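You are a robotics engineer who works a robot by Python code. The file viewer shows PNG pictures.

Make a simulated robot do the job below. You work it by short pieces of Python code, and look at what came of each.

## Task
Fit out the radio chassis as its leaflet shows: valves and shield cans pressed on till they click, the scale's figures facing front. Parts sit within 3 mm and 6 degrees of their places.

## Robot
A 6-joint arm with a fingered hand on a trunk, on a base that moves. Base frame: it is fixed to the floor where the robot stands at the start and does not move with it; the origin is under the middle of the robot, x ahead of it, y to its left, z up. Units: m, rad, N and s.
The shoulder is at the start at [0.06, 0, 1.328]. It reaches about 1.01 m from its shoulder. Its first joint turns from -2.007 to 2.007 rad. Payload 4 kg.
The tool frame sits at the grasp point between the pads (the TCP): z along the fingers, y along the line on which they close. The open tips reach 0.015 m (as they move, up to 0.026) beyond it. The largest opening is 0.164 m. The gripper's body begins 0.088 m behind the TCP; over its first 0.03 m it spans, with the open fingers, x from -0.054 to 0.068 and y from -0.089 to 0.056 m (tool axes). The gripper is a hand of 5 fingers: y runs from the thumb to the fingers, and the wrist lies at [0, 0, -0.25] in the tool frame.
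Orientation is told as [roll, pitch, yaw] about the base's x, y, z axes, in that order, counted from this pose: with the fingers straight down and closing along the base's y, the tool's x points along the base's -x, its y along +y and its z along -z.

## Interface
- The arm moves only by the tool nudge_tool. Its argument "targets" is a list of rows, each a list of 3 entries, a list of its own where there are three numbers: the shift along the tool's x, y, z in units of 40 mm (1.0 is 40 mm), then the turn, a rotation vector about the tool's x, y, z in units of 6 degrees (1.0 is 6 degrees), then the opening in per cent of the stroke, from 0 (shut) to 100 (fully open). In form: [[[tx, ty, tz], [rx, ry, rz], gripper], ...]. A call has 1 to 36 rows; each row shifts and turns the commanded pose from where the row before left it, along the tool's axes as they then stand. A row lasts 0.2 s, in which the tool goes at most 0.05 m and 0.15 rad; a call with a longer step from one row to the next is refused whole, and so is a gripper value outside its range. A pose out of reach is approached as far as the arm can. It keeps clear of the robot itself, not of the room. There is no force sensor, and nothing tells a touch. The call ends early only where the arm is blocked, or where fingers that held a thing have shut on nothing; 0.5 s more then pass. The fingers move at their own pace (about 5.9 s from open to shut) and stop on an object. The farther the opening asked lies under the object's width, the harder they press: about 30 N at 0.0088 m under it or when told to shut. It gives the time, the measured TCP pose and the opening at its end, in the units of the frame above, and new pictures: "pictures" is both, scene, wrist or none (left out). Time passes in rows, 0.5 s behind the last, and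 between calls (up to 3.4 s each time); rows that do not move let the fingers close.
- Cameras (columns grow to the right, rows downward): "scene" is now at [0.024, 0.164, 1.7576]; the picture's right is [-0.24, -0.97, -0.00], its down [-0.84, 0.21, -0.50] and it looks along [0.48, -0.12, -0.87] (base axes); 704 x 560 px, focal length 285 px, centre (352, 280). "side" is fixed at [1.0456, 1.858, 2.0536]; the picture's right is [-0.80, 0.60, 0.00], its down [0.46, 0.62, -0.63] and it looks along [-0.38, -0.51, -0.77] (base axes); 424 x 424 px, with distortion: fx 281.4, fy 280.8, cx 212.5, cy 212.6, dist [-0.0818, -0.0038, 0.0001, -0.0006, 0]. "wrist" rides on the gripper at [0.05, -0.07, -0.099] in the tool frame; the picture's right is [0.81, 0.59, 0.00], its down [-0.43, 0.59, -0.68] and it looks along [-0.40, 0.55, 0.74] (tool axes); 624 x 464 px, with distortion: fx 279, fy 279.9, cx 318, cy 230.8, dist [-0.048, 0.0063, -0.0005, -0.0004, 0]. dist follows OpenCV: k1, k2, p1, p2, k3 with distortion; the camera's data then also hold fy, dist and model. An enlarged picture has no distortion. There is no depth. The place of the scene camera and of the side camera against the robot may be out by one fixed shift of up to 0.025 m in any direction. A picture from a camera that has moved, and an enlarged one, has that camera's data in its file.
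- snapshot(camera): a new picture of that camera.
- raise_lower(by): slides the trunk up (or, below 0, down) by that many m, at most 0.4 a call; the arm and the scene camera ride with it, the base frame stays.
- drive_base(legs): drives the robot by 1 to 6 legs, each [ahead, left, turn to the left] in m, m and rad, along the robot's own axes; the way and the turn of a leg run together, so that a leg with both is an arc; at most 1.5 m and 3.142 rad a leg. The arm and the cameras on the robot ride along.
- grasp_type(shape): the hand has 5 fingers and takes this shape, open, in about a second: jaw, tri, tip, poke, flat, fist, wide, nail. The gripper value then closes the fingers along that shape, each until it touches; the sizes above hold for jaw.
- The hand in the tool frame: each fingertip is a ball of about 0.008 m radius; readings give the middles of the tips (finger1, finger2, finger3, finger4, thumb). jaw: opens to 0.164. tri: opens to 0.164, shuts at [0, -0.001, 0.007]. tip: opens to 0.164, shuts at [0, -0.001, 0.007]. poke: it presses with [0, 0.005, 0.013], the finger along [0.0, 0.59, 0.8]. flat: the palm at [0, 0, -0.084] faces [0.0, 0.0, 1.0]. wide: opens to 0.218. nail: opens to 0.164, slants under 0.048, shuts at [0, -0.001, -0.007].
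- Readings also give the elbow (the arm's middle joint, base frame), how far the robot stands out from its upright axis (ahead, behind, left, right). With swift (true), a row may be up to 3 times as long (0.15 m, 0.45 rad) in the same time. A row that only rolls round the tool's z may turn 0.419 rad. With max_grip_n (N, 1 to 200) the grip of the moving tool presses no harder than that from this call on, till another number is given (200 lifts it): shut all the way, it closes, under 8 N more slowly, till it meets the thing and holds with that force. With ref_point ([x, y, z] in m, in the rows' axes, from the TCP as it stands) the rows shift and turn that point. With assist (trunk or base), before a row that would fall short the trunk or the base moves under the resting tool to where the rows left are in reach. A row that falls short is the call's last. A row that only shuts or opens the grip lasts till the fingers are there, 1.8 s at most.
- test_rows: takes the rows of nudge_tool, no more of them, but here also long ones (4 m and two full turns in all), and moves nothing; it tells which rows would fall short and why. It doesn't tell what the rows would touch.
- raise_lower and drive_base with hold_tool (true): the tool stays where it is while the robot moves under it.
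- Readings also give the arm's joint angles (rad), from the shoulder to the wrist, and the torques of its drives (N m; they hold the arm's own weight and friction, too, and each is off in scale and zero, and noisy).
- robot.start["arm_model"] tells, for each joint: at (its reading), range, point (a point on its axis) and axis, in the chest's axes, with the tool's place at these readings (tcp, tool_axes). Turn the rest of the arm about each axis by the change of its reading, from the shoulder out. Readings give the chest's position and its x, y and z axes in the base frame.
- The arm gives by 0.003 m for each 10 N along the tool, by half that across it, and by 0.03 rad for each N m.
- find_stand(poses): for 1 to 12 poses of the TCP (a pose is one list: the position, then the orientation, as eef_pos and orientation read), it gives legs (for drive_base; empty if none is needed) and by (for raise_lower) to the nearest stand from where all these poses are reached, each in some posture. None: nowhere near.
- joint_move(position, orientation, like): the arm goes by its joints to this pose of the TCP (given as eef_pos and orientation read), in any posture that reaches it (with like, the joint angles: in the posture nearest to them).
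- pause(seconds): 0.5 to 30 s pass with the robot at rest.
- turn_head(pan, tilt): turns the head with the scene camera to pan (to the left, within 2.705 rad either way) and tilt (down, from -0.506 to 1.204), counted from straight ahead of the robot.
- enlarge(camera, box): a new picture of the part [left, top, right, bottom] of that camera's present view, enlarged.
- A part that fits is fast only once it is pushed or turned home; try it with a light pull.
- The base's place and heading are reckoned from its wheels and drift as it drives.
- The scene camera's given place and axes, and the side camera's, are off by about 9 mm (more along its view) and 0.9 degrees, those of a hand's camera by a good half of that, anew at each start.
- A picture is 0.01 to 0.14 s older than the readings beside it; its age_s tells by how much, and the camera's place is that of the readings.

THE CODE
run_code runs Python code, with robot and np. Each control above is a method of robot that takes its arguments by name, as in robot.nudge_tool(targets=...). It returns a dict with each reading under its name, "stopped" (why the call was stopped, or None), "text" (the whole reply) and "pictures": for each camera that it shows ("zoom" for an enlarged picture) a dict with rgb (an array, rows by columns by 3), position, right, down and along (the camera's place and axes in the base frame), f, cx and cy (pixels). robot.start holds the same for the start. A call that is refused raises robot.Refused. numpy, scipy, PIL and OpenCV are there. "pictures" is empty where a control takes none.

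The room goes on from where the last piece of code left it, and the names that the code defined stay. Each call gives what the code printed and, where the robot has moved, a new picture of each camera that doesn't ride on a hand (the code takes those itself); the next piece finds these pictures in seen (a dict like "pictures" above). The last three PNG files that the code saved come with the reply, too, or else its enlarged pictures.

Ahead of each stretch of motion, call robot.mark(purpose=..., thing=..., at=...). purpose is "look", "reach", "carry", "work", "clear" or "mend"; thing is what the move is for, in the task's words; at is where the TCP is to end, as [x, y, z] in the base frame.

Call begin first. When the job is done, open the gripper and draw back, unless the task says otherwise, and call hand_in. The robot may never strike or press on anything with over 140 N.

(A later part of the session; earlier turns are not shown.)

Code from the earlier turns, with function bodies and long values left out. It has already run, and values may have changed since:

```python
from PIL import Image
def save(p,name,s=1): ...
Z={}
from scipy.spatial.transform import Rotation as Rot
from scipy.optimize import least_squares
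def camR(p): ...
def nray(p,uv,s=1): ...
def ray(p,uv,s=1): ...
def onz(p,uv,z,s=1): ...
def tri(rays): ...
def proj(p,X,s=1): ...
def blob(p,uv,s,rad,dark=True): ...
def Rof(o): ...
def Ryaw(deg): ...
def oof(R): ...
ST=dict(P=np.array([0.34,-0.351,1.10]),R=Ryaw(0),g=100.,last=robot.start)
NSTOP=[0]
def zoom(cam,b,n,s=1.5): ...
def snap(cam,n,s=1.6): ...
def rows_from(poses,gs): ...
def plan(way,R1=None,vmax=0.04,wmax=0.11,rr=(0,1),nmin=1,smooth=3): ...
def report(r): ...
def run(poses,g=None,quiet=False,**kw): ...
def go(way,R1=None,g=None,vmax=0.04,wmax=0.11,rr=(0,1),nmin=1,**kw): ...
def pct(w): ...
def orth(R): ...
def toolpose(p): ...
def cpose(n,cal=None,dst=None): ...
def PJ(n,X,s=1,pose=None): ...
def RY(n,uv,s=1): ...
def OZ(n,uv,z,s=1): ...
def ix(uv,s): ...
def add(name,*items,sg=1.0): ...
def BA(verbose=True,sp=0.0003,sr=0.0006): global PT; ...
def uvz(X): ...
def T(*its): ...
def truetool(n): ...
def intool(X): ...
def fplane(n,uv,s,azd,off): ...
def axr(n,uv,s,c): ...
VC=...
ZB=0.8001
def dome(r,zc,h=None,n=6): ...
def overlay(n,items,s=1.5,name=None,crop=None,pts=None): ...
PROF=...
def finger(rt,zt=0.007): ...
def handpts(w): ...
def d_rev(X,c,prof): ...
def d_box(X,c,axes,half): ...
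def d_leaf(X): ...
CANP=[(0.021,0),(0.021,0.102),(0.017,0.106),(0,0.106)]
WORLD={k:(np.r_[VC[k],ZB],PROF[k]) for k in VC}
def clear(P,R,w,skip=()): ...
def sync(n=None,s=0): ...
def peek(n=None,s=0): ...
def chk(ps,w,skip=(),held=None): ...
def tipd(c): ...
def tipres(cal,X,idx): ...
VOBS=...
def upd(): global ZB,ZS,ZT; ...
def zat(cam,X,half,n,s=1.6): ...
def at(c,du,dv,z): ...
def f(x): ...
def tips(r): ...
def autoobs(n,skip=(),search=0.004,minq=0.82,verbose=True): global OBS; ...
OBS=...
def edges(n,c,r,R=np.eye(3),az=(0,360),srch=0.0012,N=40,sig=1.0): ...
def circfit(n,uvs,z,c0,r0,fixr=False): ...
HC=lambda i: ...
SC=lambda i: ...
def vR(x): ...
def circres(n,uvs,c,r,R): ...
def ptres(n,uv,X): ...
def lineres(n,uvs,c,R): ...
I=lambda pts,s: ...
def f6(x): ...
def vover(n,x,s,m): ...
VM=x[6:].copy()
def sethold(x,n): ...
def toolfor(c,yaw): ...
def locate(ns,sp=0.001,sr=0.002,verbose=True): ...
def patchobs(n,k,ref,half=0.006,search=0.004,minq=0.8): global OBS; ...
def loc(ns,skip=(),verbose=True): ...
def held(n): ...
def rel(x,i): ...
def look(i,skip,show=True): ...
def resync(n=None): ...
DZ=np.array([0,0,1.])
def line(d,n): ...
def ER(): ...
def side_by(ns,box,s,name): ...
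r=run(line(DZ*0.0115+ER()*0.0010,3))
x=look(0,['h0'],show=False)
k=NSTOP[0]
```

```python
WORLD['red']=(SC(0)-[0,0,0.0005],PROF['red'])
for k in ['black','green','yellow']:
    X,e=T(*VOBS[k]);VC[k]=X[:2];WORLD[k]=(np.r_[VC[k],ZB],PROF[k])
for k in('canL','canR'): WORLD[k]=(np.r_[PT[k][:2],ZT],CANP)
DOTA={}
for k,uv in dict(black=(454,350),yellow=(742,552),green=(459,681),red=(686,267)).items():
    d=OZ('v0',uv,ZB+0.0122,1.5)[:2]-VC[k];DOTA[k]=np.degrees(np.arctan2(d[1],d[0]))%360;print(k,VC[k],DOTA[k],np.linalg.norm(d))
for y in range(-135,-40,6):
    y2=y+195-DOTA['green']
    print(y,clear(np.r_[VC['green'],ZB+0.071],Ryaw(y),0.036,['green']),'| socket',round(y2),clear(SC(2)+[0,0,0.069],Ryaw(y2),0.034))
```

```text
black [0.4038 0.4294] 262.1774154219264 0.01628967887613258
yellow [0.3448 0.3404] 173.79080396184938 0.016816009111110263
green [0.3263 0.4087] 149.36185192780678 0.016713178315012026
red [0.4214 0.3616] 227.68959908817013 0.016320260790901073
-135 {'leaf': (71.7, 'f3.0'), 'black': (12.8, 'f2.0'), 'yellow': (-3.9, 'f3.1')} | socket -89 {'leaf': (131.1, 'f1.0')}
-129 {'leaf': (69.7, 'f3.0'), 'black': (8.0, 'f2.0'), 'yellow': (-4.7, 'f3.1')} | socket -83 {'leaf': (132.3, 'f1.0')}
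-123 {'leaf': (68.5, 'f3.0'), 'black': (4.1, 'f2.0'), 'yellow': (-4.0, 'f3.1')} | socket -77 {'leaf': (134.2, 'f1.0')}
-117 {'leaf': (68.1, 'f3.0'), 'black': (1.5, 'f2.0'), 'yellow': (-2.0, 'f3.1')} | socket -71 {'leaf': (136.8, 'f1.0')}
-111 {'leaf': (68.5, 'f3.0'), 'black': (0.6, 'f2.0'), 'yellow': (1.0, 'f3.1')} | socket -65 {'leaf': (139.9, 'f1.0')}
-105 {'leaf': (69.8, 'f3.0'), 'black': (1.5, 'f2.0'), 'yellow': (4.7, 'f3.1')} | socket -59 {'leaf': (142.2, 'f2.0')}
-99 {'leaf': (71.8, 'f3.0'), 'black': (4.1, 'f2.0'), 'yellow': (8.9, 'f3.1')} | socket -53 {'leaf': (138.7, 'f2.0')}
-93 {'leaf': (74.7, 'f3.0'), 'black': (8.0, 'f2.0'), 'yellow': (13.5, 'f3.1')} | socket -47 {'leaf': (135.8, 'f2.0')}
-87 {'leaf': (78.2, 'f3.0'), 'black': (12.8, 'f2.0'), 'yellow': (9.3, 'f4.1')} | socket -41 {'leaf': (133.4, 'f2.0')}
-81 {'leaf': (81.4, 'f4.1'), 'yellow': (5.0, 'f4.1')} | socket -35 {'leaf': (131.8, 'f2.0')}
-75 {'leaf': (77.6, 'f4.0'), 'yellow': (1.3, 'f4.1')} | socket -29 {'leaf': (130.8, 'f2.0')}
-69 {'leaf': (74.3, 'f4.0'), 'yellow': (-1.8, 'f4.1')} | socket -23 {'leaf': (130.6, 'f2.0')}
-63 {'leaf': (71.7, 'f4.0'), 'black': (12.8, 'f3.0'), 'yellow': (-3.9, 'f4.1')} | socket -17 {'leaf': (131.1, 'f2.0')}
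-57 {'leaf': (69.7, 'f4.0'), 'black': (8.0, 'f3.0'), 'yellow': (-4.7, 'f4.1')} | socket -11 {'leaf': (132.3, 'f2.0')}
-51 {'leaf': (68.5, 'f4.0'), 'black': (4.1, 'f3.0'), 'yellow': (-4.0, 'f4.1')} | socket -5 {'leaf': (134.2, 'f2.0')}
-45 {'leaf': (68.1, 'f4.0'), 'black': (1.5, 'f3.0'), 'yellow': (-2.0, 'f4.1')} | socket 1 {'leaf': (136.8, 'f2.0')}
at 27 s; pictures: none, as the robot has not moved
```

```python
def plan2(way,R1=None,vmax=0.042,v0=0.008,v1=0.006,k=0.4,d0=0.03,d1=0.03,wmax=0.11,smooth=4,maxcut=0.08):
    pts=[ST['P']]+[np.array(w,float) for w in way]
    if R1 is None: R1=ST['R']
    q=[pts[0]]
    for i in range(1,len(pts)-1):
        a,b,c=pts[i-1:i+2];la,lc=np.linalg.norm(b-a),np.linalg.norm(c-b)
        p0=b+(a-b)/la*min(maxcut,la*0.5);p2=b+(c-b)/lc*min(maxcut,lc*0.5)
        q+=[(1-t)**2*p0+2*t*(1-t)*b+t*t*p2 for t in np.linspace(0,1,15)]
    q.append(pts[-1]);q=np.array(q)
    d=np.r_[0,np.cumsum(np.linalg.norm(np.diff(q,axis=0),axis=1)+1e-12)];L=d[-1]
    w=Rot.from_matrix(ST['R'].T@R1).as_rotvec();A=np.linalg.norm(w)
    if d0+d1>0.8*L: d0=d1=0
    s=np.linspace(0,L,2001);v=np.minimum(vmax,np.minimum(v0+k*s,v1+k*(L-s)))
    if A>1e-6: v=np.minimum(v,wmax*(L-d0-d1)/A)
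    t=np.r_[0,np.cumsum(np.diff(s)/v[1:])];n=int(np.ceil(t[-1]));ss=np.interp(np.arange(1,n+1)*t[-1]/n,t,s)
    return [(np.array([np.interp(si,d,q[:,j]) for j in range(3)]),ST['R']@Rot.from_rotvec(w*np.clip((si-d0)/(L-d0-d1),0,1)).as_matrix()) for si in ss]
robot.mark(purpose='clear',thing='red valve',at=(ST['P']+DZ*0.03).tolist())
r=run([(ST['P'],ST['R'])],pct(0.0335));tips(r)
zoom('wrist',[255,85,382,180],'w12s',0);zat('side',SC(0)+[0,0,0.035],18,'s12',0)
side_by(['s10','s12'],(185,215,285,315),5,'cmp_s.png')
G=np.r_[VC['green'],ZB]
ps=plan2([at(ST['P'],-0.004,-0.002,0.14),G+[0,0,0.245],G+[0,0,0.112]],Ryaw(-89),d0=0.1,d1=0.05)
m=chk(ps,0.033)
if m>2 and r['grip_width']>0.030:
    robot.mark(purpose='reach',thing='green valve',at=(G+DZ*0.071).tolist())
    r=run(ps);tips(r);peek('w13',1.6)
    zoom('wrist',[215,60,425,230],'w13r',0);overlay('w13r',[WORLD['green']],1.6)
```

```text
t 28.0 stopped None pos [0.5387, -0.1634, 0.9095] cmd [ 0.5379 -0.1613  0.9075] ori(deg) [ -0.69   0.86 -80.1 ] cmd [ -0.47   1.05 -80.03] w 0.0348
  tq [-0.08, -20.55, -0.53, -4.78, 0.0, 0.04, 0.03] q [0.335, 0.916, 0.0, 1.796, 0.024, 0.445, -0.531] chest [0.0025, 0.0005, 1.3278]
  tips r [24.7 24.3 24.9 23.5 25.3] z [5.9 6.3 6.  5.2 5.3]
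rows 25 {'leaf': (7.0, 'f1.1', [0.538, -0.161, 0.911]), 'red': (2.3, 'f3.2', [0.538, -0.161, 0.911])}
every row is in reach
t 34.0 stopped None pos [0.3275, 0.4072, 0.9127] cmd [0.3263 0.4087 0.9103] ori(deg) [ -0.06   0.06 -88.87] cmd [  0.   0. -89.] w 0.0351
  tq [0.58, -20.03, 0.04, -3.99, 0.06, -0.14, -0.01] q [-0.986, 0.874, 0.0, 1.881, 0.007, 0.384, 0.96] chest [0.0012, 0.0041, 1.3283]
  tips r [24.7 23.6 24.9 23.7 25.3] z [5.9 6.5 6.  6.3 5.3]
  true [0.3285 0.4062 0.9131] [ -0.07   0.05 -88.82] err mm [ 2.2 -2.5  2.8] deg [0.05 0.07 0.18]
at 34 s; pictures: scene, side, cmp_s.png, w13.png, w13r_o.png
```

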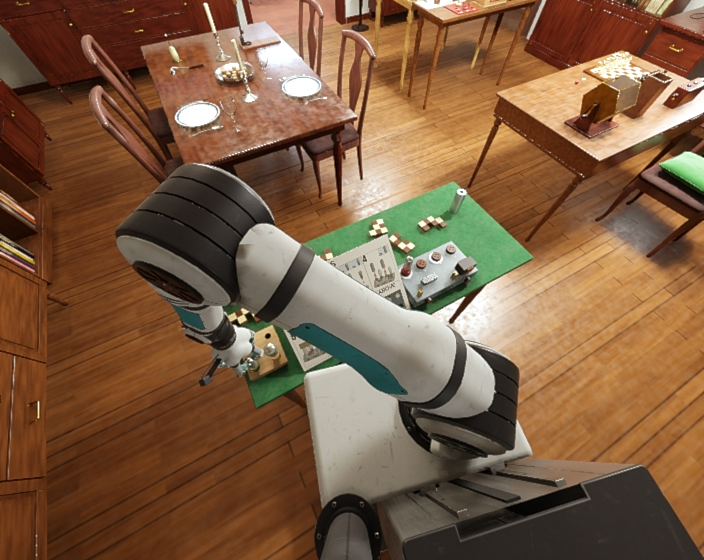

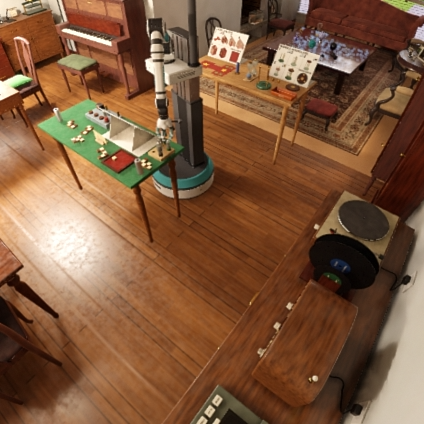

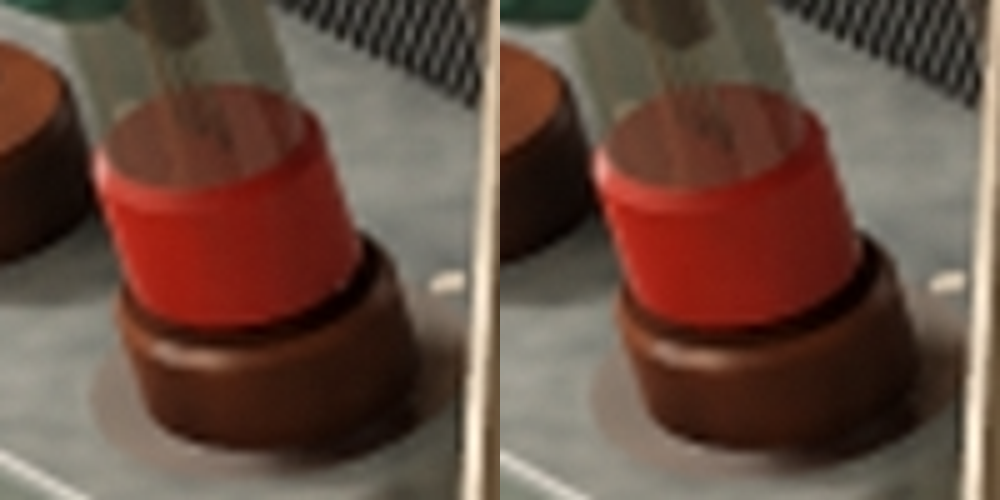

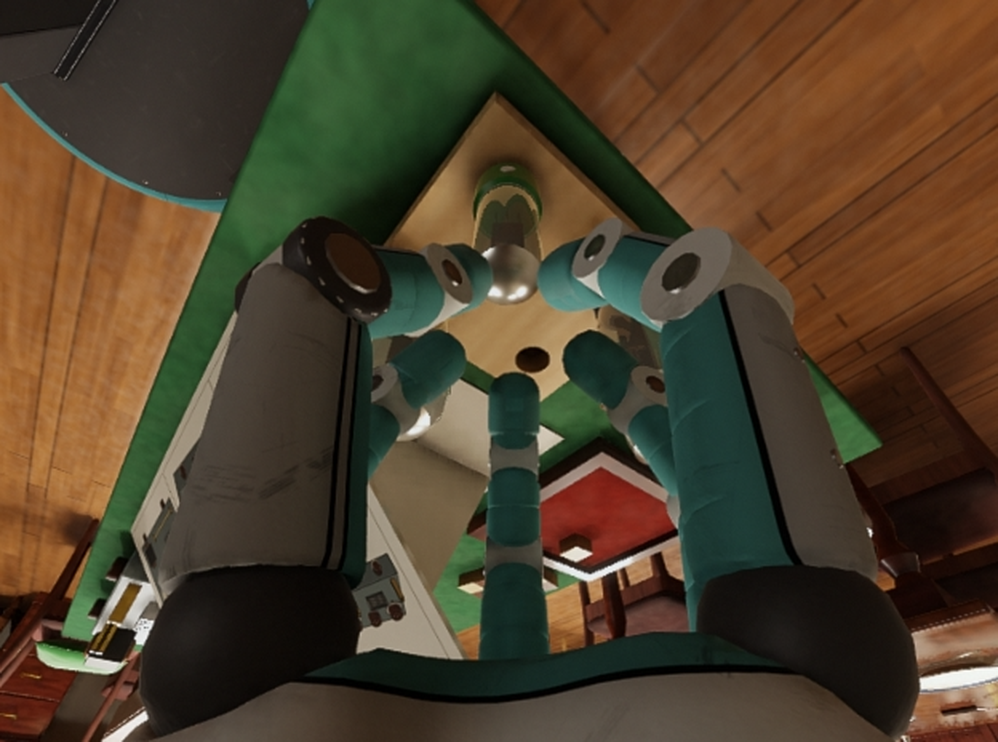

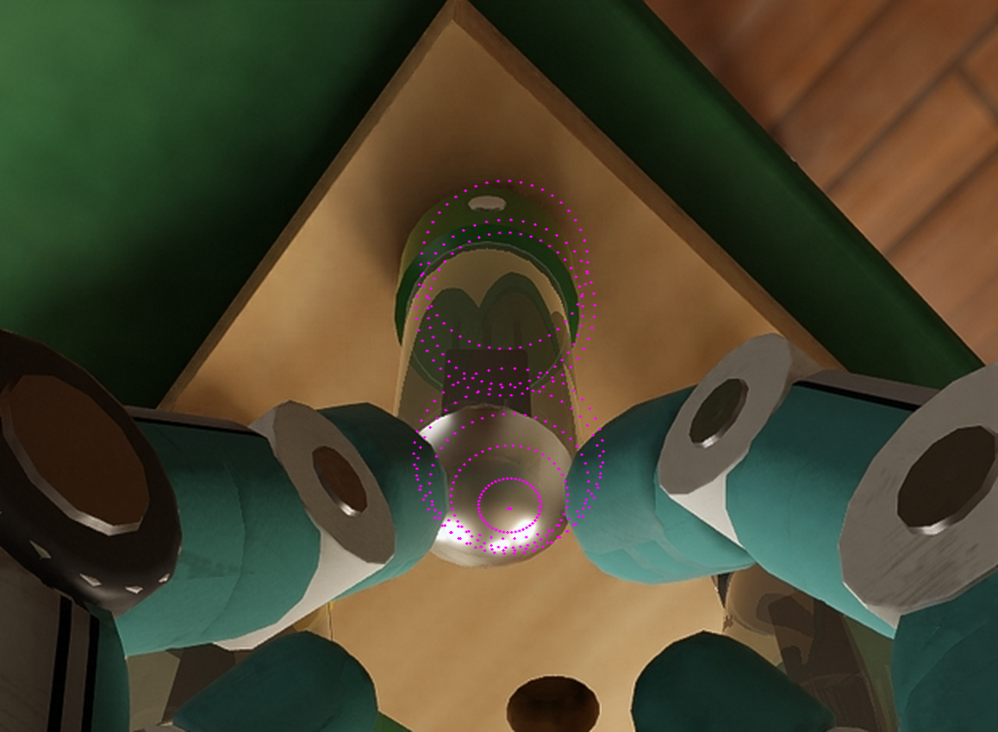

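```python
zoom('wrist',[230,170,420,400],'w13h',1.6)
zoom('scene',[222,315,292,385],'v13',0);zoom('side',[140,125,178,165],'sv13',2.4)
H0=np.r_[VC['red'],ZB]
for n in ['w13h','w5a','v5','v13','sv13']:
    q=PJ(n,H0);rp=np.linalg.norm(PJ(n,H0+0.0105*camR(Z[n])[:,0])-q);b=blob(Z[n],q,1,rp*1.35);print(n,q,b,rp)
    OBS.append((n,'holeR',b,1.0))
add('blkFL',('w13r',(456,20),1.6),sg=2);add('dotG',('w13r',(487,203),1.6),('vg',(461,601),1.5))
side_by(['v0','v13'],(150,50,650,560),1.1,'cmp_v.png')
BA(2,sp=0.0011,sr=0.002);upd();print(ZB,ZS,PT['holeR'],PT['dotG'],truetool('w13')[0])
```

```text
w13h [331.1373 105.0319] [324.2427 112.1635] 20.213317361066036
w5a [235.2709 256.3093] [233.1676 254.1947] 26.233468281373224
v5 [437.3644 168.2009] [438.5756 168.4121] 24.912570590460945
v13 [437.9944 167.6935] [439.0906 167.7461] 24.906936531387547
sv13 [159.2757 283.4477] [156.9726 283.8176] 15.761888301013176
scene [ 0.0057 -0.0001  0.0388  0.0072 -0.0086 -0.0074] +- [0.0019 0.0022 0.0014 0.0023 0.0019 0.0016]
side [-0.0051 -0.0002  0.0282  0.0003  0.0077 -0.002 ] +- [0.0043 0.0051 0.0061 0.0029 0.0025 0.0018]
wrist [-0.0022  0.0015  0.0004  0.0027  0.0036 -0.0045] +- [0.0003 0.0003 0.0006 0.0019 0.0017 0.0014]
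c1 24 0.3 [('d2', 3.9)]; valv 2 1.26 []; s2 6 0.55 []; w1v 7 0.98 []; canR 1 0.15 []; sc 1 0.75 []; w0 1 0.44 []; v0 11 0.81 []; sv 2 0.88 []; w1a 5 0.75 []; leaf 2 0.38 []; w0l 6 0.32 []; hand_c1 1 0.05 []; lab 1 0.14 []; w0s 1 0.07 []; l2 3 0.19 []; w1b 5 0.23 []; l5 3 0.64 []; w2f 7 0.4 []; w2a 2 0.89 []; w3r 4 0.6 []; w2r 1 0.41 []; w3 2 0.71 []; w3b 1 0.54 []; w2 1 0.92 []; w4r 2 0.48 []; w4b 1 2.92 []; w4 2 0.4 []; w6a 14 0.37 []; w6c 10 0.33 []; w0c 21 0.38 []; w5b 1 0.48 []; w5r 1 0.47 []; w6s 5 0.26 []; c6 12 0.16 []; s6 21 0.57 []; w7a 3 0.13 []; w7c 4 0.49 []; w7s 1 0.3 []; c7 3 0.16 []; w8a 3 0.29 []; w8c 5 0.16 []; w8s 1 0.56 []; c8 3 0.12 []; w9a 2 0.52 []; w9c 5 0.19 []; w9s 1 0.29 []; c9 6 0.34 []; w10a 2 0.53 []; w10c 5 0.24 []; w10s 1 0.44 []; c10 4 0.3 []; w11a 3 0.32 []; w11c 5 0.18 []; w11s 1 0.46 []; c11 6 0.58 []; w13h 1 1.54 []; w5a 1 0.81 []; v5 1 0.08 []; v13 1 0.08 []; sv13 1 0.96 []; w13r 2 0.4 []; vg 1 0.3 []; 
('scene', 0) [-0.      0.0003  0.0001  0.0001 -0.0002 -0.0001]
('scene', 1) [ 0.0001  0.      0.     -0.      0.0003 -0.    ]
('scene', 5) [ 0.0002 -0.0002  0.0001  0.0006  0.0006  0.0001]
('scene', 6) [ 0.0001  0.0001  0.     -0.     -0.0003  0.0001]
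('scene', 7) [-0.      0.      0.     -0.0002 -0.0003  0.0001]
('scene', 8) [-0.0001  0.      0.     -0.0002 -0.0003  0.    ]
('scene', 9) [-0.0001 -0.     -0.0001 -0.0001 -0.0002 -0.0001]
('scene', 10) [-0.      0.0001 -0.0001 -0.0003 -0.0002 -0.0005]
('scene', 11) [-0.0002 -0.0002  0.     -0.0002 -0.0002  0.0003]
('scene', 13) [ 0.0002 -0.0002  0.0001  0.0006  0.0007  0.    ]
('wrist', 0) [-0.001  -0.0007 -0.0002  0.0005 -0.0003  0.0004]
('wrist', 1) [-0.0017  0.0006 -0.0005 -0.001  -0.0007 -0.0011]
('wrist', 2) [-0.0004  0.     -0.0005 -0.     -0.0003 -0.0006]
('wrist', 3) [-0.0004  0.     -0.0008  0.0005 -0.0009  0.001 ]
('wrist', 4) [ 0.0006 -0.001   0.0001  0.0008  0.001  -0.0005]
('wrist', 5) [-0.0004  0.0003  0.0004 -0.0004 -0.0002 -0.0002]
('wrist', 6) [-0.0001  0.0001 -0.0009 -0.0004 -0.0006  0.0003]
('wrist', 7) [ 0.0007 -0.0002 -0.0011  0.0004 -0.0005  0.0007]
('wrist', 8) [ 0.0005  0.0001  0.0003 -0.0002  0.0004 -0.    ]
('wrist', 9) [ 0.      0.0011 -0.0003 -0.001  -0.      0.0003]
('wrist', 10) [ 0.0003 -0.0016  0.0002  0.0006  0.0004  0.0001]
('wrist', 11) [-0.0002 -0.0004  0.0001  0.0002 -0.0003  0.0005]
('wrist', 13) [ 0.0011 -0.0012  0.0005  0.0013  0.0011 -0.0002]
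0.7994654046077229 0.8365776206409166 [0.4212 0.3596 0.7991] [0.3117 0.4168 0.8113] [0.3287 0.4076 0.9118]
at 34 s; pictures: w13h.png, sv13.png, cmp_v.png
```

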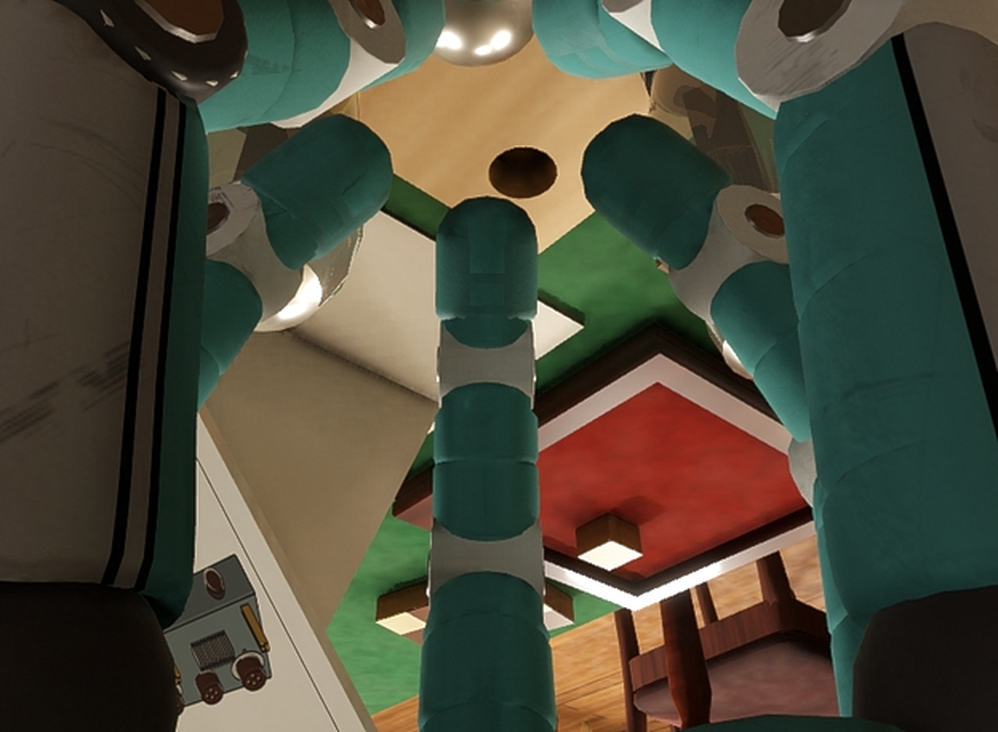

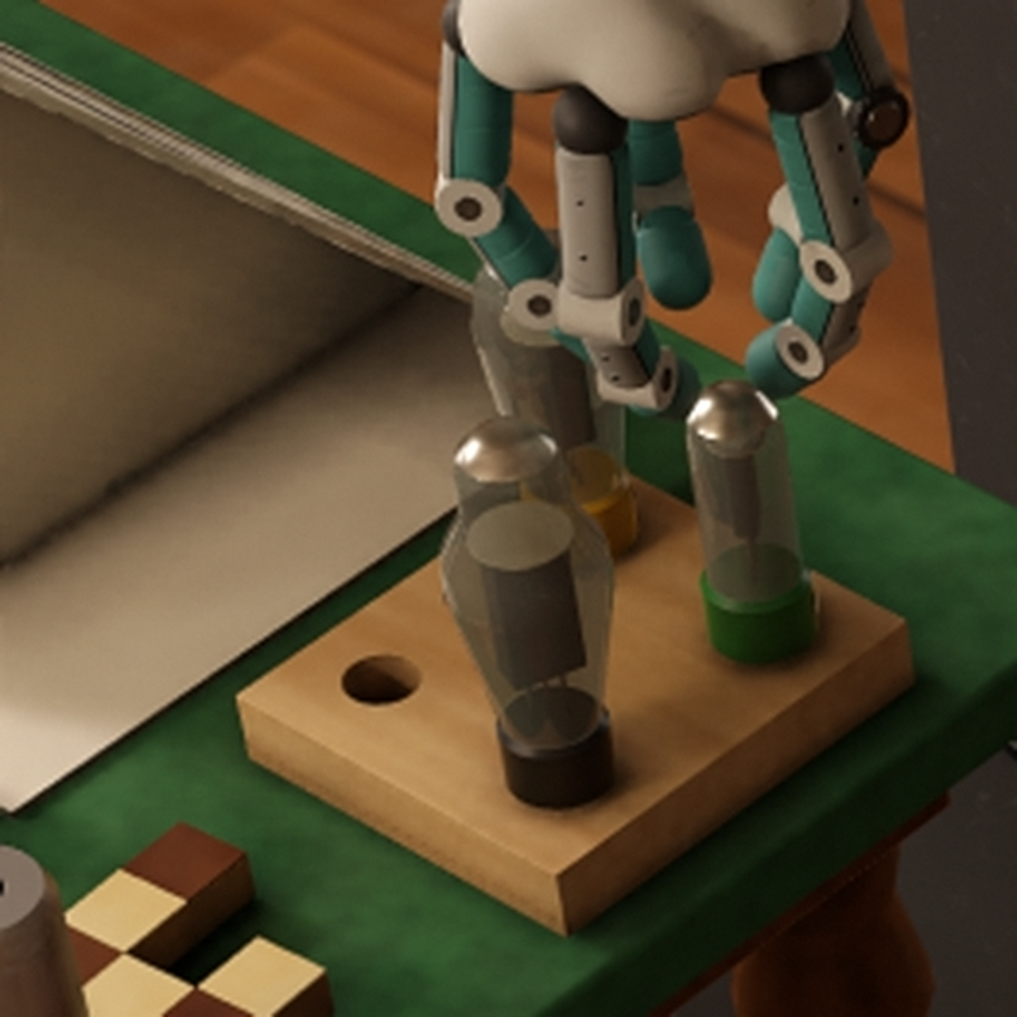

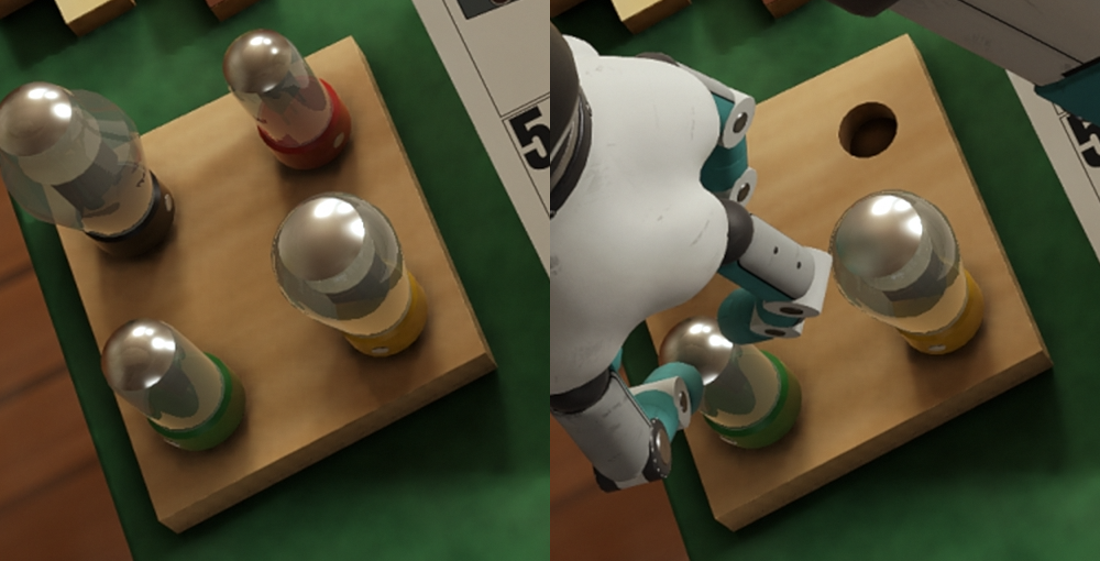

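```python
def holeobs(name,X,ns):
    global OBS
    for n in ns:
        c=np.array(X,float);r_=0.0105
        for sr_ in(0.003,0.001):
            E=edges(n,c,r_,srch=sr_,sig=0.8);x_,e=circfit(n,E,c[2],c,r_);c[:2]=x_[:2];r_=x_[2]
        print(n,c,round(r_,4),e);OBS=[o for o in OBS if not(o[0]==n and o[1]==name)]+[(n,name,PJ(n,c),0.6)]
holeobs('holeR',np.r_[0.4215,0.361,ZB],['w13h','w5a','v5','v13','sv13'])
add('blkBR',('v13',(150+(908-550)/1.1,50+34/1.1),1),sg=2);add('blkFL',('v13',(150+(715-550)/1.1,50+519/1.1),1),sg=2)
BA(1,sp=0.0011,sr=0.002);upd();print(ZB,ZS,PT['holeR'],PT['dotG'],truetool('w13')[0])
def refresh():
    for k in ['black','green','yellow']:
        X,e=T(*VOBS[k]);VC[k]=X[:2]
        if k in WORLD and k not in PLACED: WORLD[k]=(np.r_[VC[k],ZB],PROF[k])
    for k in('canL','canR'):
        if k in WORLD and k not in PLACED: WORLD[k]=(np.r_[PT[k][:2],ZT],CANP)
    for k,i in PLACED.items(): WORLD[k]=(SC(i)-[0,0,0.0005],PROF[k]) if k in PROF else (SC(i)-[0,0,0.0145],CANP)
PLACED={'red':0};refresh();print(VC)
zoom('wrist',[265,85,372,165],'w13b',0)
def vfit(n,x0,dot=None,zfix=True,tilt=None,azs=((-75,75),(-75,75)),srch=(0.0012,0.0005),sz=0.0005):
    x=np.array(x0,float);o,_=cpose(n)
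    for sr_ in srch:
        R=vR(x);d=R.T@(o-x[:3]);a=np.degrees(np.arctan2(d[1],d[0]))
        Eb=edges(n,x[:3],VM[0],R,(a+azs[0][0],a+azs[0][1]),sr_) if azs[0] else [];Et=edges(n,x[:3]+R[:,2]*VM[2],VM[1],R,(a+azs[1][0],a+azs[1][1]),min(sr_,0.001)) if azs[1] else []
        def f(y):
            R=vR(y);out=[]
            if len(Eb): out.append(circres(n,Eb,y[:3],VM[0],R)*0.5)
            if len(Et): out.append(circres(n,Et,y[:3]+R[:,2]*VM[2],VM[1],R)*0.5)
            if dot is not None: out.append(ptres(n,dot,y[:3]+R@[VM[3],0,VM[4]])*2)
            out.append([(y[2]-x0[2])*10,(y[3]-x0[3]),(y[4]-x0[4]),(y[5]-x0[5])*1e-4])
            return np.concatenate(out)*1000
        s=least_squares(f,x,x_scale=0.001,loss='soft_l1',f_scale=0.1);x=s.x
    print('vfit',x[:3],np.degrees(x[3:]).round(2),'med',np.median(np.abs(s.fun)).round(3),'dot res',s.fun[-6:-4].round(2),len(Eb),len(Et));return x
dg=PJ('w13b',OZ('w13r',(487,203),ZB+0.012,1.6))
c0=OZ('w13b',dg,ZB+0.0122)-0.0155*np.array([np.cos(np.radians(146)),np.sin(np.radians(146)),0])
xg=vfit('w13b',[c0[0],c0[1],ZB+0.0026,0,0,np.radians(146)],dg)
vover('w13b',xg,1.6,VM);vover('w13r',xg,1.6,VM);vover('sv13',xg,2.4,VM)
```

```text
w13h [0.4199 0.3614 0.7995] 0.011 0.084
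w5a [0.4212 0.3598 0.7995] 0.0111 0.041
v5 [0.4212 0.3597 0.7995] 0.0111 0.03
v13 [0.4212 0.3597 0.7995] 0.011 0.044
sv13 [0.4208 0.3605 0.7995] 0.0108 0.125
scene [ 0.0054  0.0003  0.039   0.0074 -0.0084 -0.0071] +- [0.0019 0.0022 0.0014 0.0023 0.0019 0.0016]
side [-0.0053 -0.0001  0.028   0.      0.0076 -0.0014] +- [0.0043 0.0051 0.006  0.0029 0.0025 0.0018]
wrist [-0.0022  0.0015  0.0005  0.0024  0.0034 -0.0042] +- [0.0003 0.0003 0.0006 0.0019 0.0017 0.0014]
c1 24 0.3 [('d2', 3.9)]; valv 2 1.23 []; s2 6 0.47 []; w1v 7 0.99 []; canR 1 0.15 []; sc 1 0.8 []; w0 1 0.42 []; v0 11 0.56 []; sv 2 0.64 []; w1a 5 0.68 []; leaf 2 0.38 []; w0l 6 0.33 []; hand_c1 1 0.06 []; lab 1 0.14 []; w0s 1 0.07 []; l2 3 0.18 []; w1b 5 0.22 []; l5 3 0.63 []; w2f 7 0.41 []; w2a 2 0.89 []; w3r 4 0.61 []; w2r 1 0.41 []; w3 2 0.7 []; w3b 1 0.54 []; w2 1 0.94 []; w4r 2 0.48 []; w4b 1 2.91 []; w4 2 0.4 []; w6a 14 0.38 []; w6c 10 0.33 []; w0c 21 0.37 []; w5b 1 0.17 []; w5r 1 0.34 []; w6s 5 0.26 []; c6 12 0.16 []; s6 21 0.58 []; w7a 3 0.13 []; w7c 4 0.49 []; w7s 1 0.29 []; c7 3 0.16 []; w8a 3 0.29 []; w8c 5 0.16 []; w8s 1 0.56 []; c8 3 0.12 []; w9a 2 0.52 []; w9c 5 0.19 []; w9s 1 0.29 []; c9 6 0.34 []; w10a 2 0.53 []; w10c 5 0.25 []; w10s 1 0.44 []; c10 4 0.3 []; w11a 3 0.32 []; w11c 5 0.19 []; w11s 1 0.46 []; c11 6 0.58 []; w13r 2 0.27 []; vg 1 0.14 []; w13h 1 0.25 []; w5a 1 0.22 []; v5 1 0.02 []; v13 3 0.29 []; sv13 1 0.25 []; 
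0.7988459333938255 0.8363609883295067 [0.421  0.3604 0.7991] [0.3117 0.4164 0.8123] [0.3286 0.4073 0.9128]
{'red': array([0.4214, 0.3616]), 'black': array([0.4034, 0.4289]), 'green': array([0.3258, 0.408 ]), 'yellow': array([0.3445, 0.3398])}
vfit [0.3248 0.4073 0.8014] [ -0.    -0.   145.12] med 0.075 dot res [-0.    0.07] 40 40
at 34 s; pictures: w13b_o.png, w13r_o.png, sv13_o.png
```

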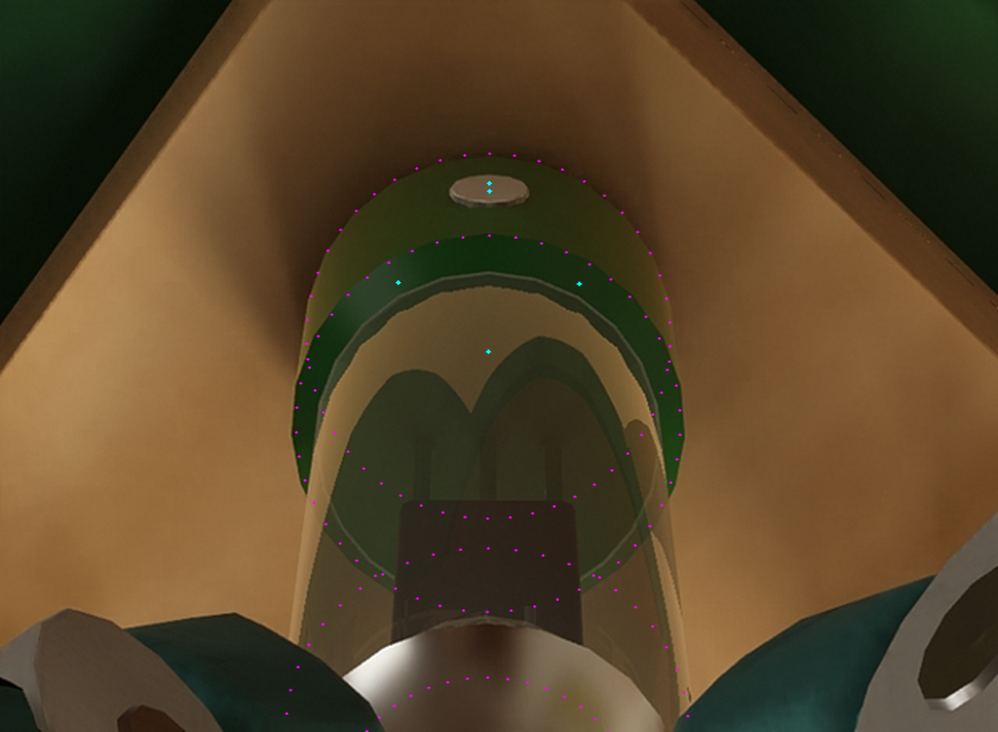

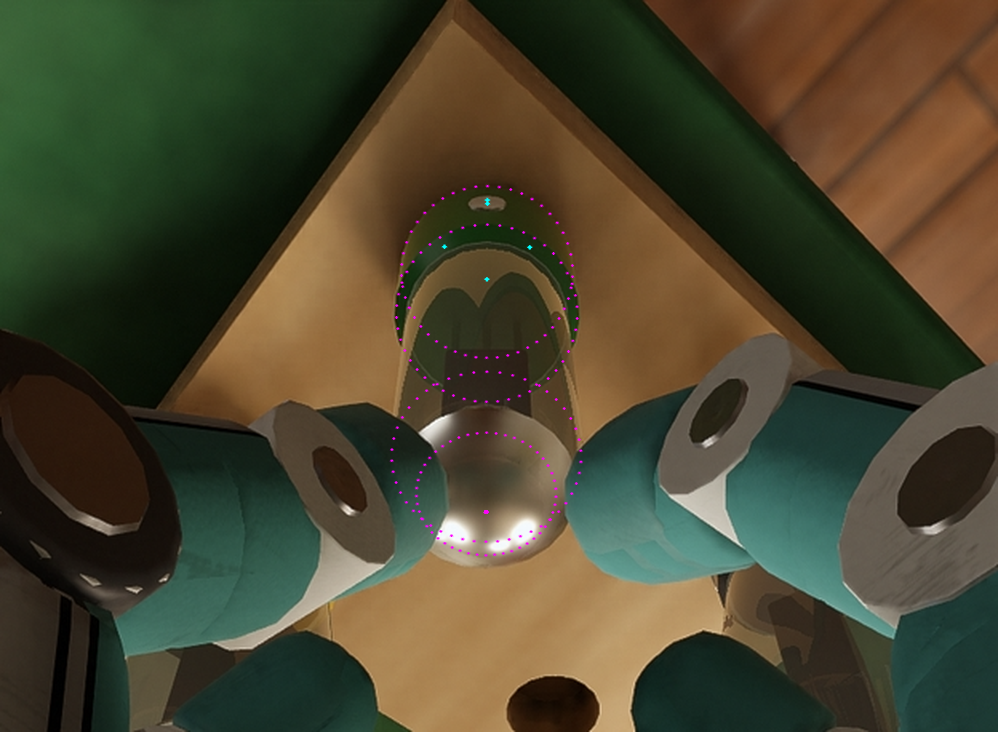

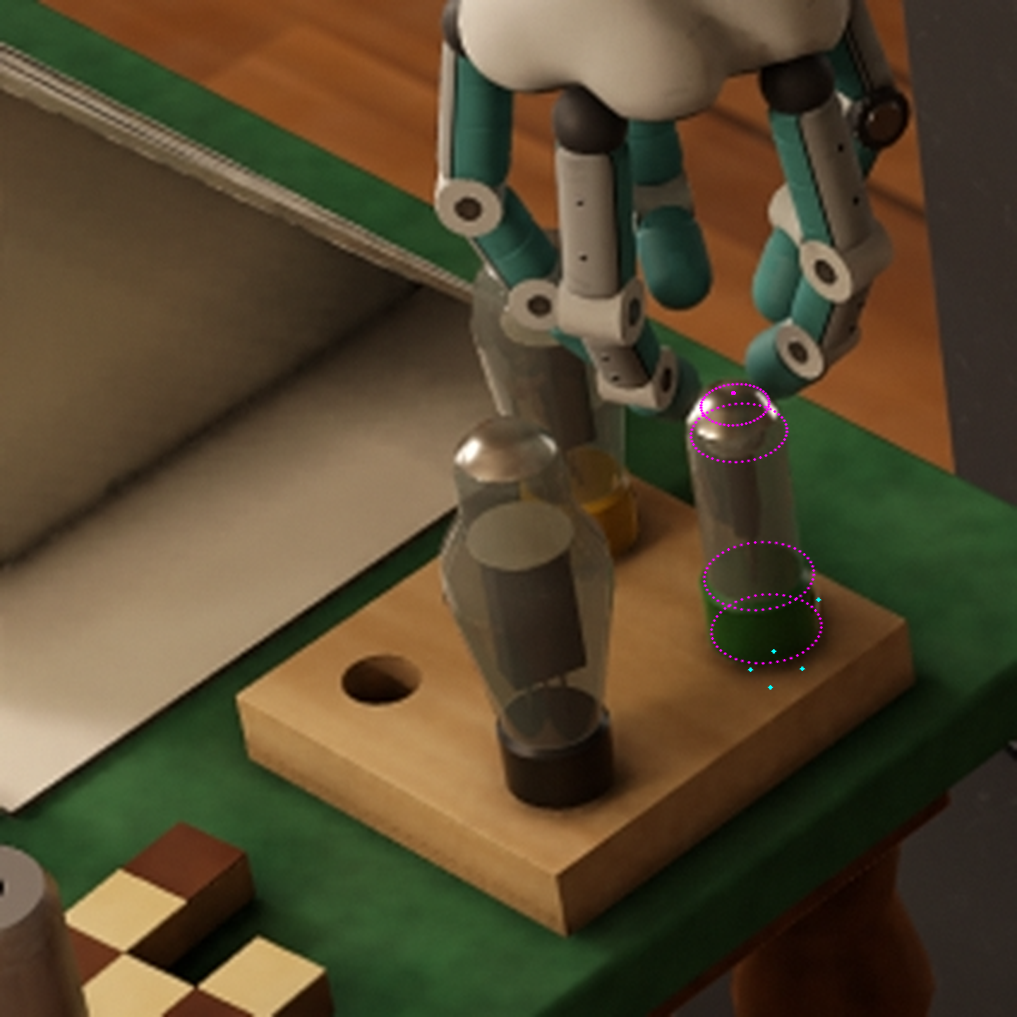

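```python
resync('w13');VC['green']=np.array([0.3251,0.4073]);WORLD['green']=(np.r_[VC['green'],ZB],PROF['green']);G=np.r_[VC['green'],ZB]
ps=plan2([G+DZ*0.098,G+DZ*0.0705],Ryaw(-89),v0=0.01,v1=0.006)
if chk(ps,0.033)>2.5:
    r=run(ps);peek('w14',0)
    zoom('wrist',[215,105,425,275],'w14r',0);zoom('wrist',[265,115,372,195],'w14b',0);zoom('wrist',[215,30,425,200],'w14a',0)
    vover('w14b',xg,1.6,VM);overlay('w14a',[WORLD['green']],1.6,pts=[PT['blkFL']]);vover('w14r',xg,1.6,VM)
```

```text
rows 4 {'leaf': (77.3, 'f3.0', [0.325, 0.407, 0.869]), 'green': (3.5, 'f3.2', [0.325, 0.407, 0.874]), 'yellow': (11.3, 'f4.1', [0.325, 0.407, 0.869]), 'black': (12.0, 'f2.0', [0.325, 0.407, 0.869])}
every row is in reach
t 35.2 stopped None pos [0.3247, 0.4076, 0.867] cmd [0.3251 0.4073 0.8693] ori(deg) [ -0.23  -0.06 -89.38] cmd [  0.   0. -89.] w 0.0351
  tq [0.14, -20.69, -0.15, -3.77, 0.01, -0.16, -0.01] q [-0.993, 0.986, 0.0, 1.827, 0.009, 0.326, 0.974] chest [0.0013, 0.0043, 1.3283]
  true [0.325  0.4066 0.8657] [ -0.14   0.02 -89.36] err mm [-0.1 -0.7 -3.6] deg [ 0.02  0.14 -0.36]
at 35 s; pictures: scene, side, w14b_o.png, w14a_o.png, w14r_o.png
```

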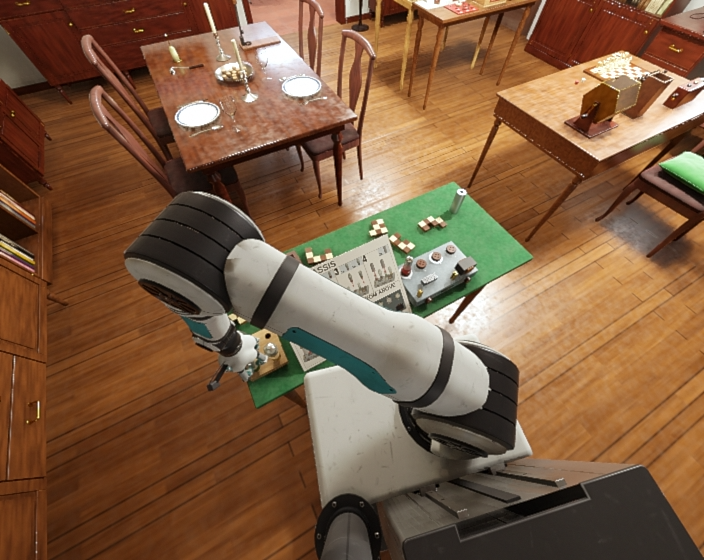

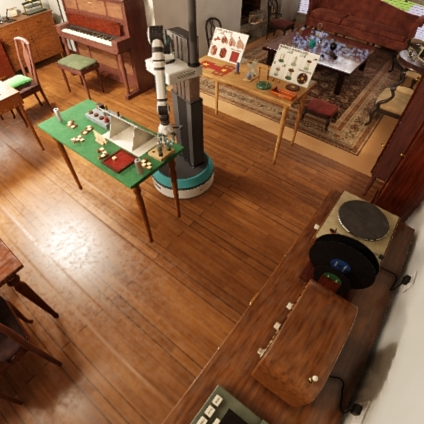

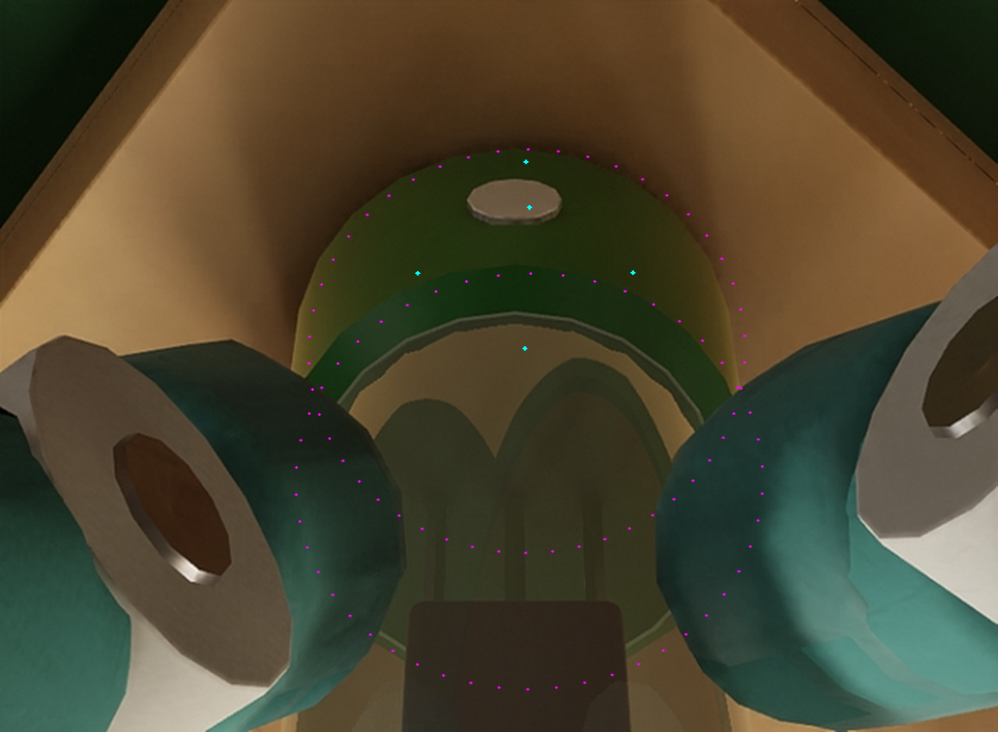

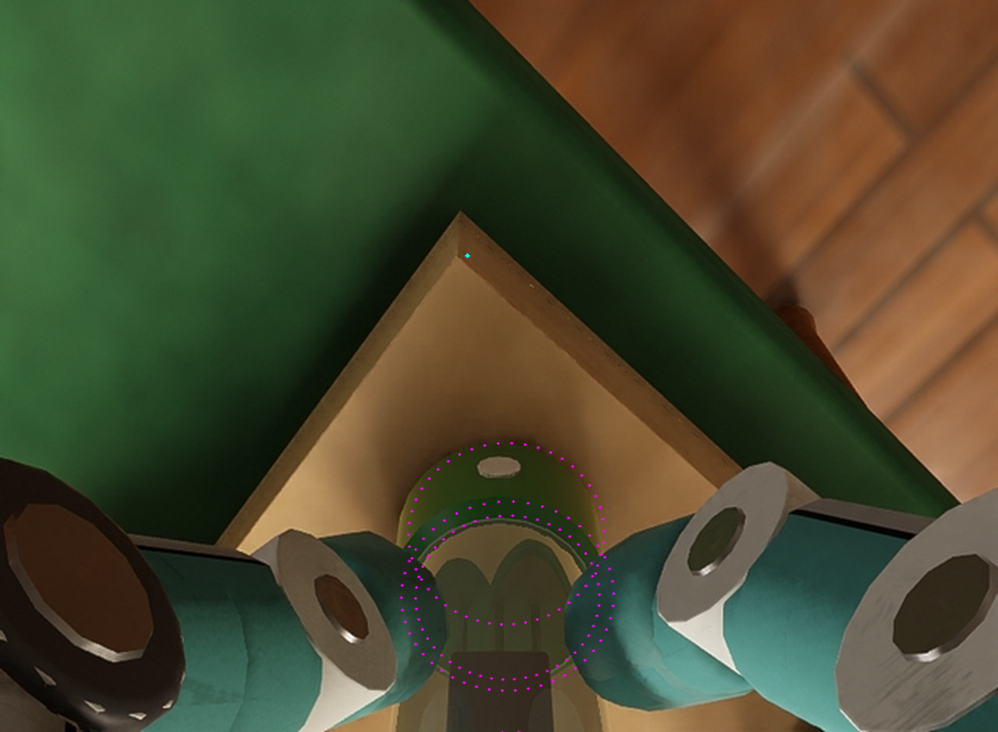

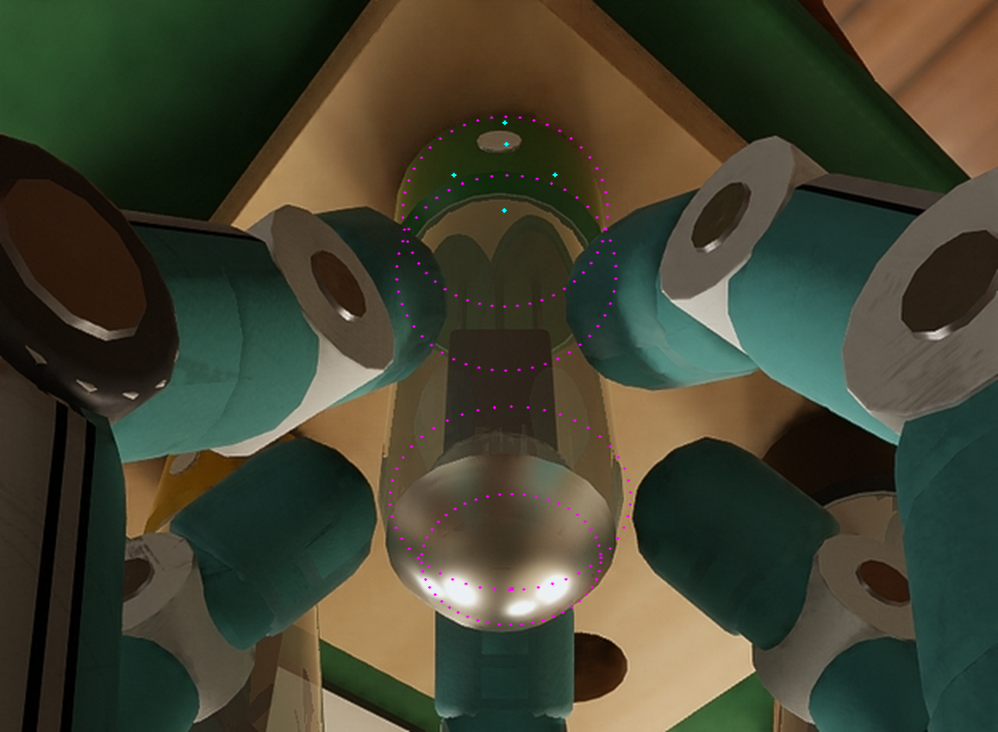

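```python
add('blkFL',('w14a',(459,258),1.6),sg=2);add('dotG',('w14b',(514,201),1.6));locate(['w14a','w14b'])
P,R=truetool('w14');print(P,np.degrees(oof(R)));resync('w14')
xg=vfit('w14b',xg,ix((514,201),1.6));print(R.T@(xg[:3]-P))
Pg=np.r_[xg[:2],P[2]];print(Pg-P)
if np.linalg.norm(Pg-P)>0.0006: r=run([(Pg,R)]*2,[ST['g'],0.],max_grip_n=20)
else: r=run([(P,R)],0.,max_grip_n=20)
tips(r)
zoom('wrist',[215,105,425,275],'w15r',1.6);zoom('wrist',[265,115,372,195],'w15b',1.6);zoom('wrist',[215,30,425,200],'w15a',0)
```

```text
('wrist', 14) 2 [ 0.0009  0.0006 -0.0004 -0.0002  0.0005  0.0003] res 0.61 1.83
[0.3257 0.4072 0.8664] [ -0.1138   0.0409 -89.3526]
vfit [0.325  0.4073 0.8014] [ -0.    -0.   145.49] med 0.081 dot res [0.   0.07] 35 39
[ 0.     -0.0006  0.065 ]
[-0.0007  0.      0.    ]
t 36.6 stopped None pos [0.3242, 0.4067, 0.868] cmd [0.325  0.4073 0.8664] ori(deg) [ -0.11  -0.06 -89.38] cmd [ -0.11   0.04 -89.35] w 0.0226
  tq [-0.28, -20.3, 0.11, -4.21, 0.08, -0.1, 0.04] q [-0.995, 0.984, 0.0, 1.831, 0.009, 0.325, 0.976] chest [0.0013, 0.0042, 1.3282]
  tips r [17.7 15.4 16.2 17.9 18.2] z [5.7 6.2 6.6 5.6 5.2]
at 37 s; pictures: scene, side, w15r.png, w15b.png
```

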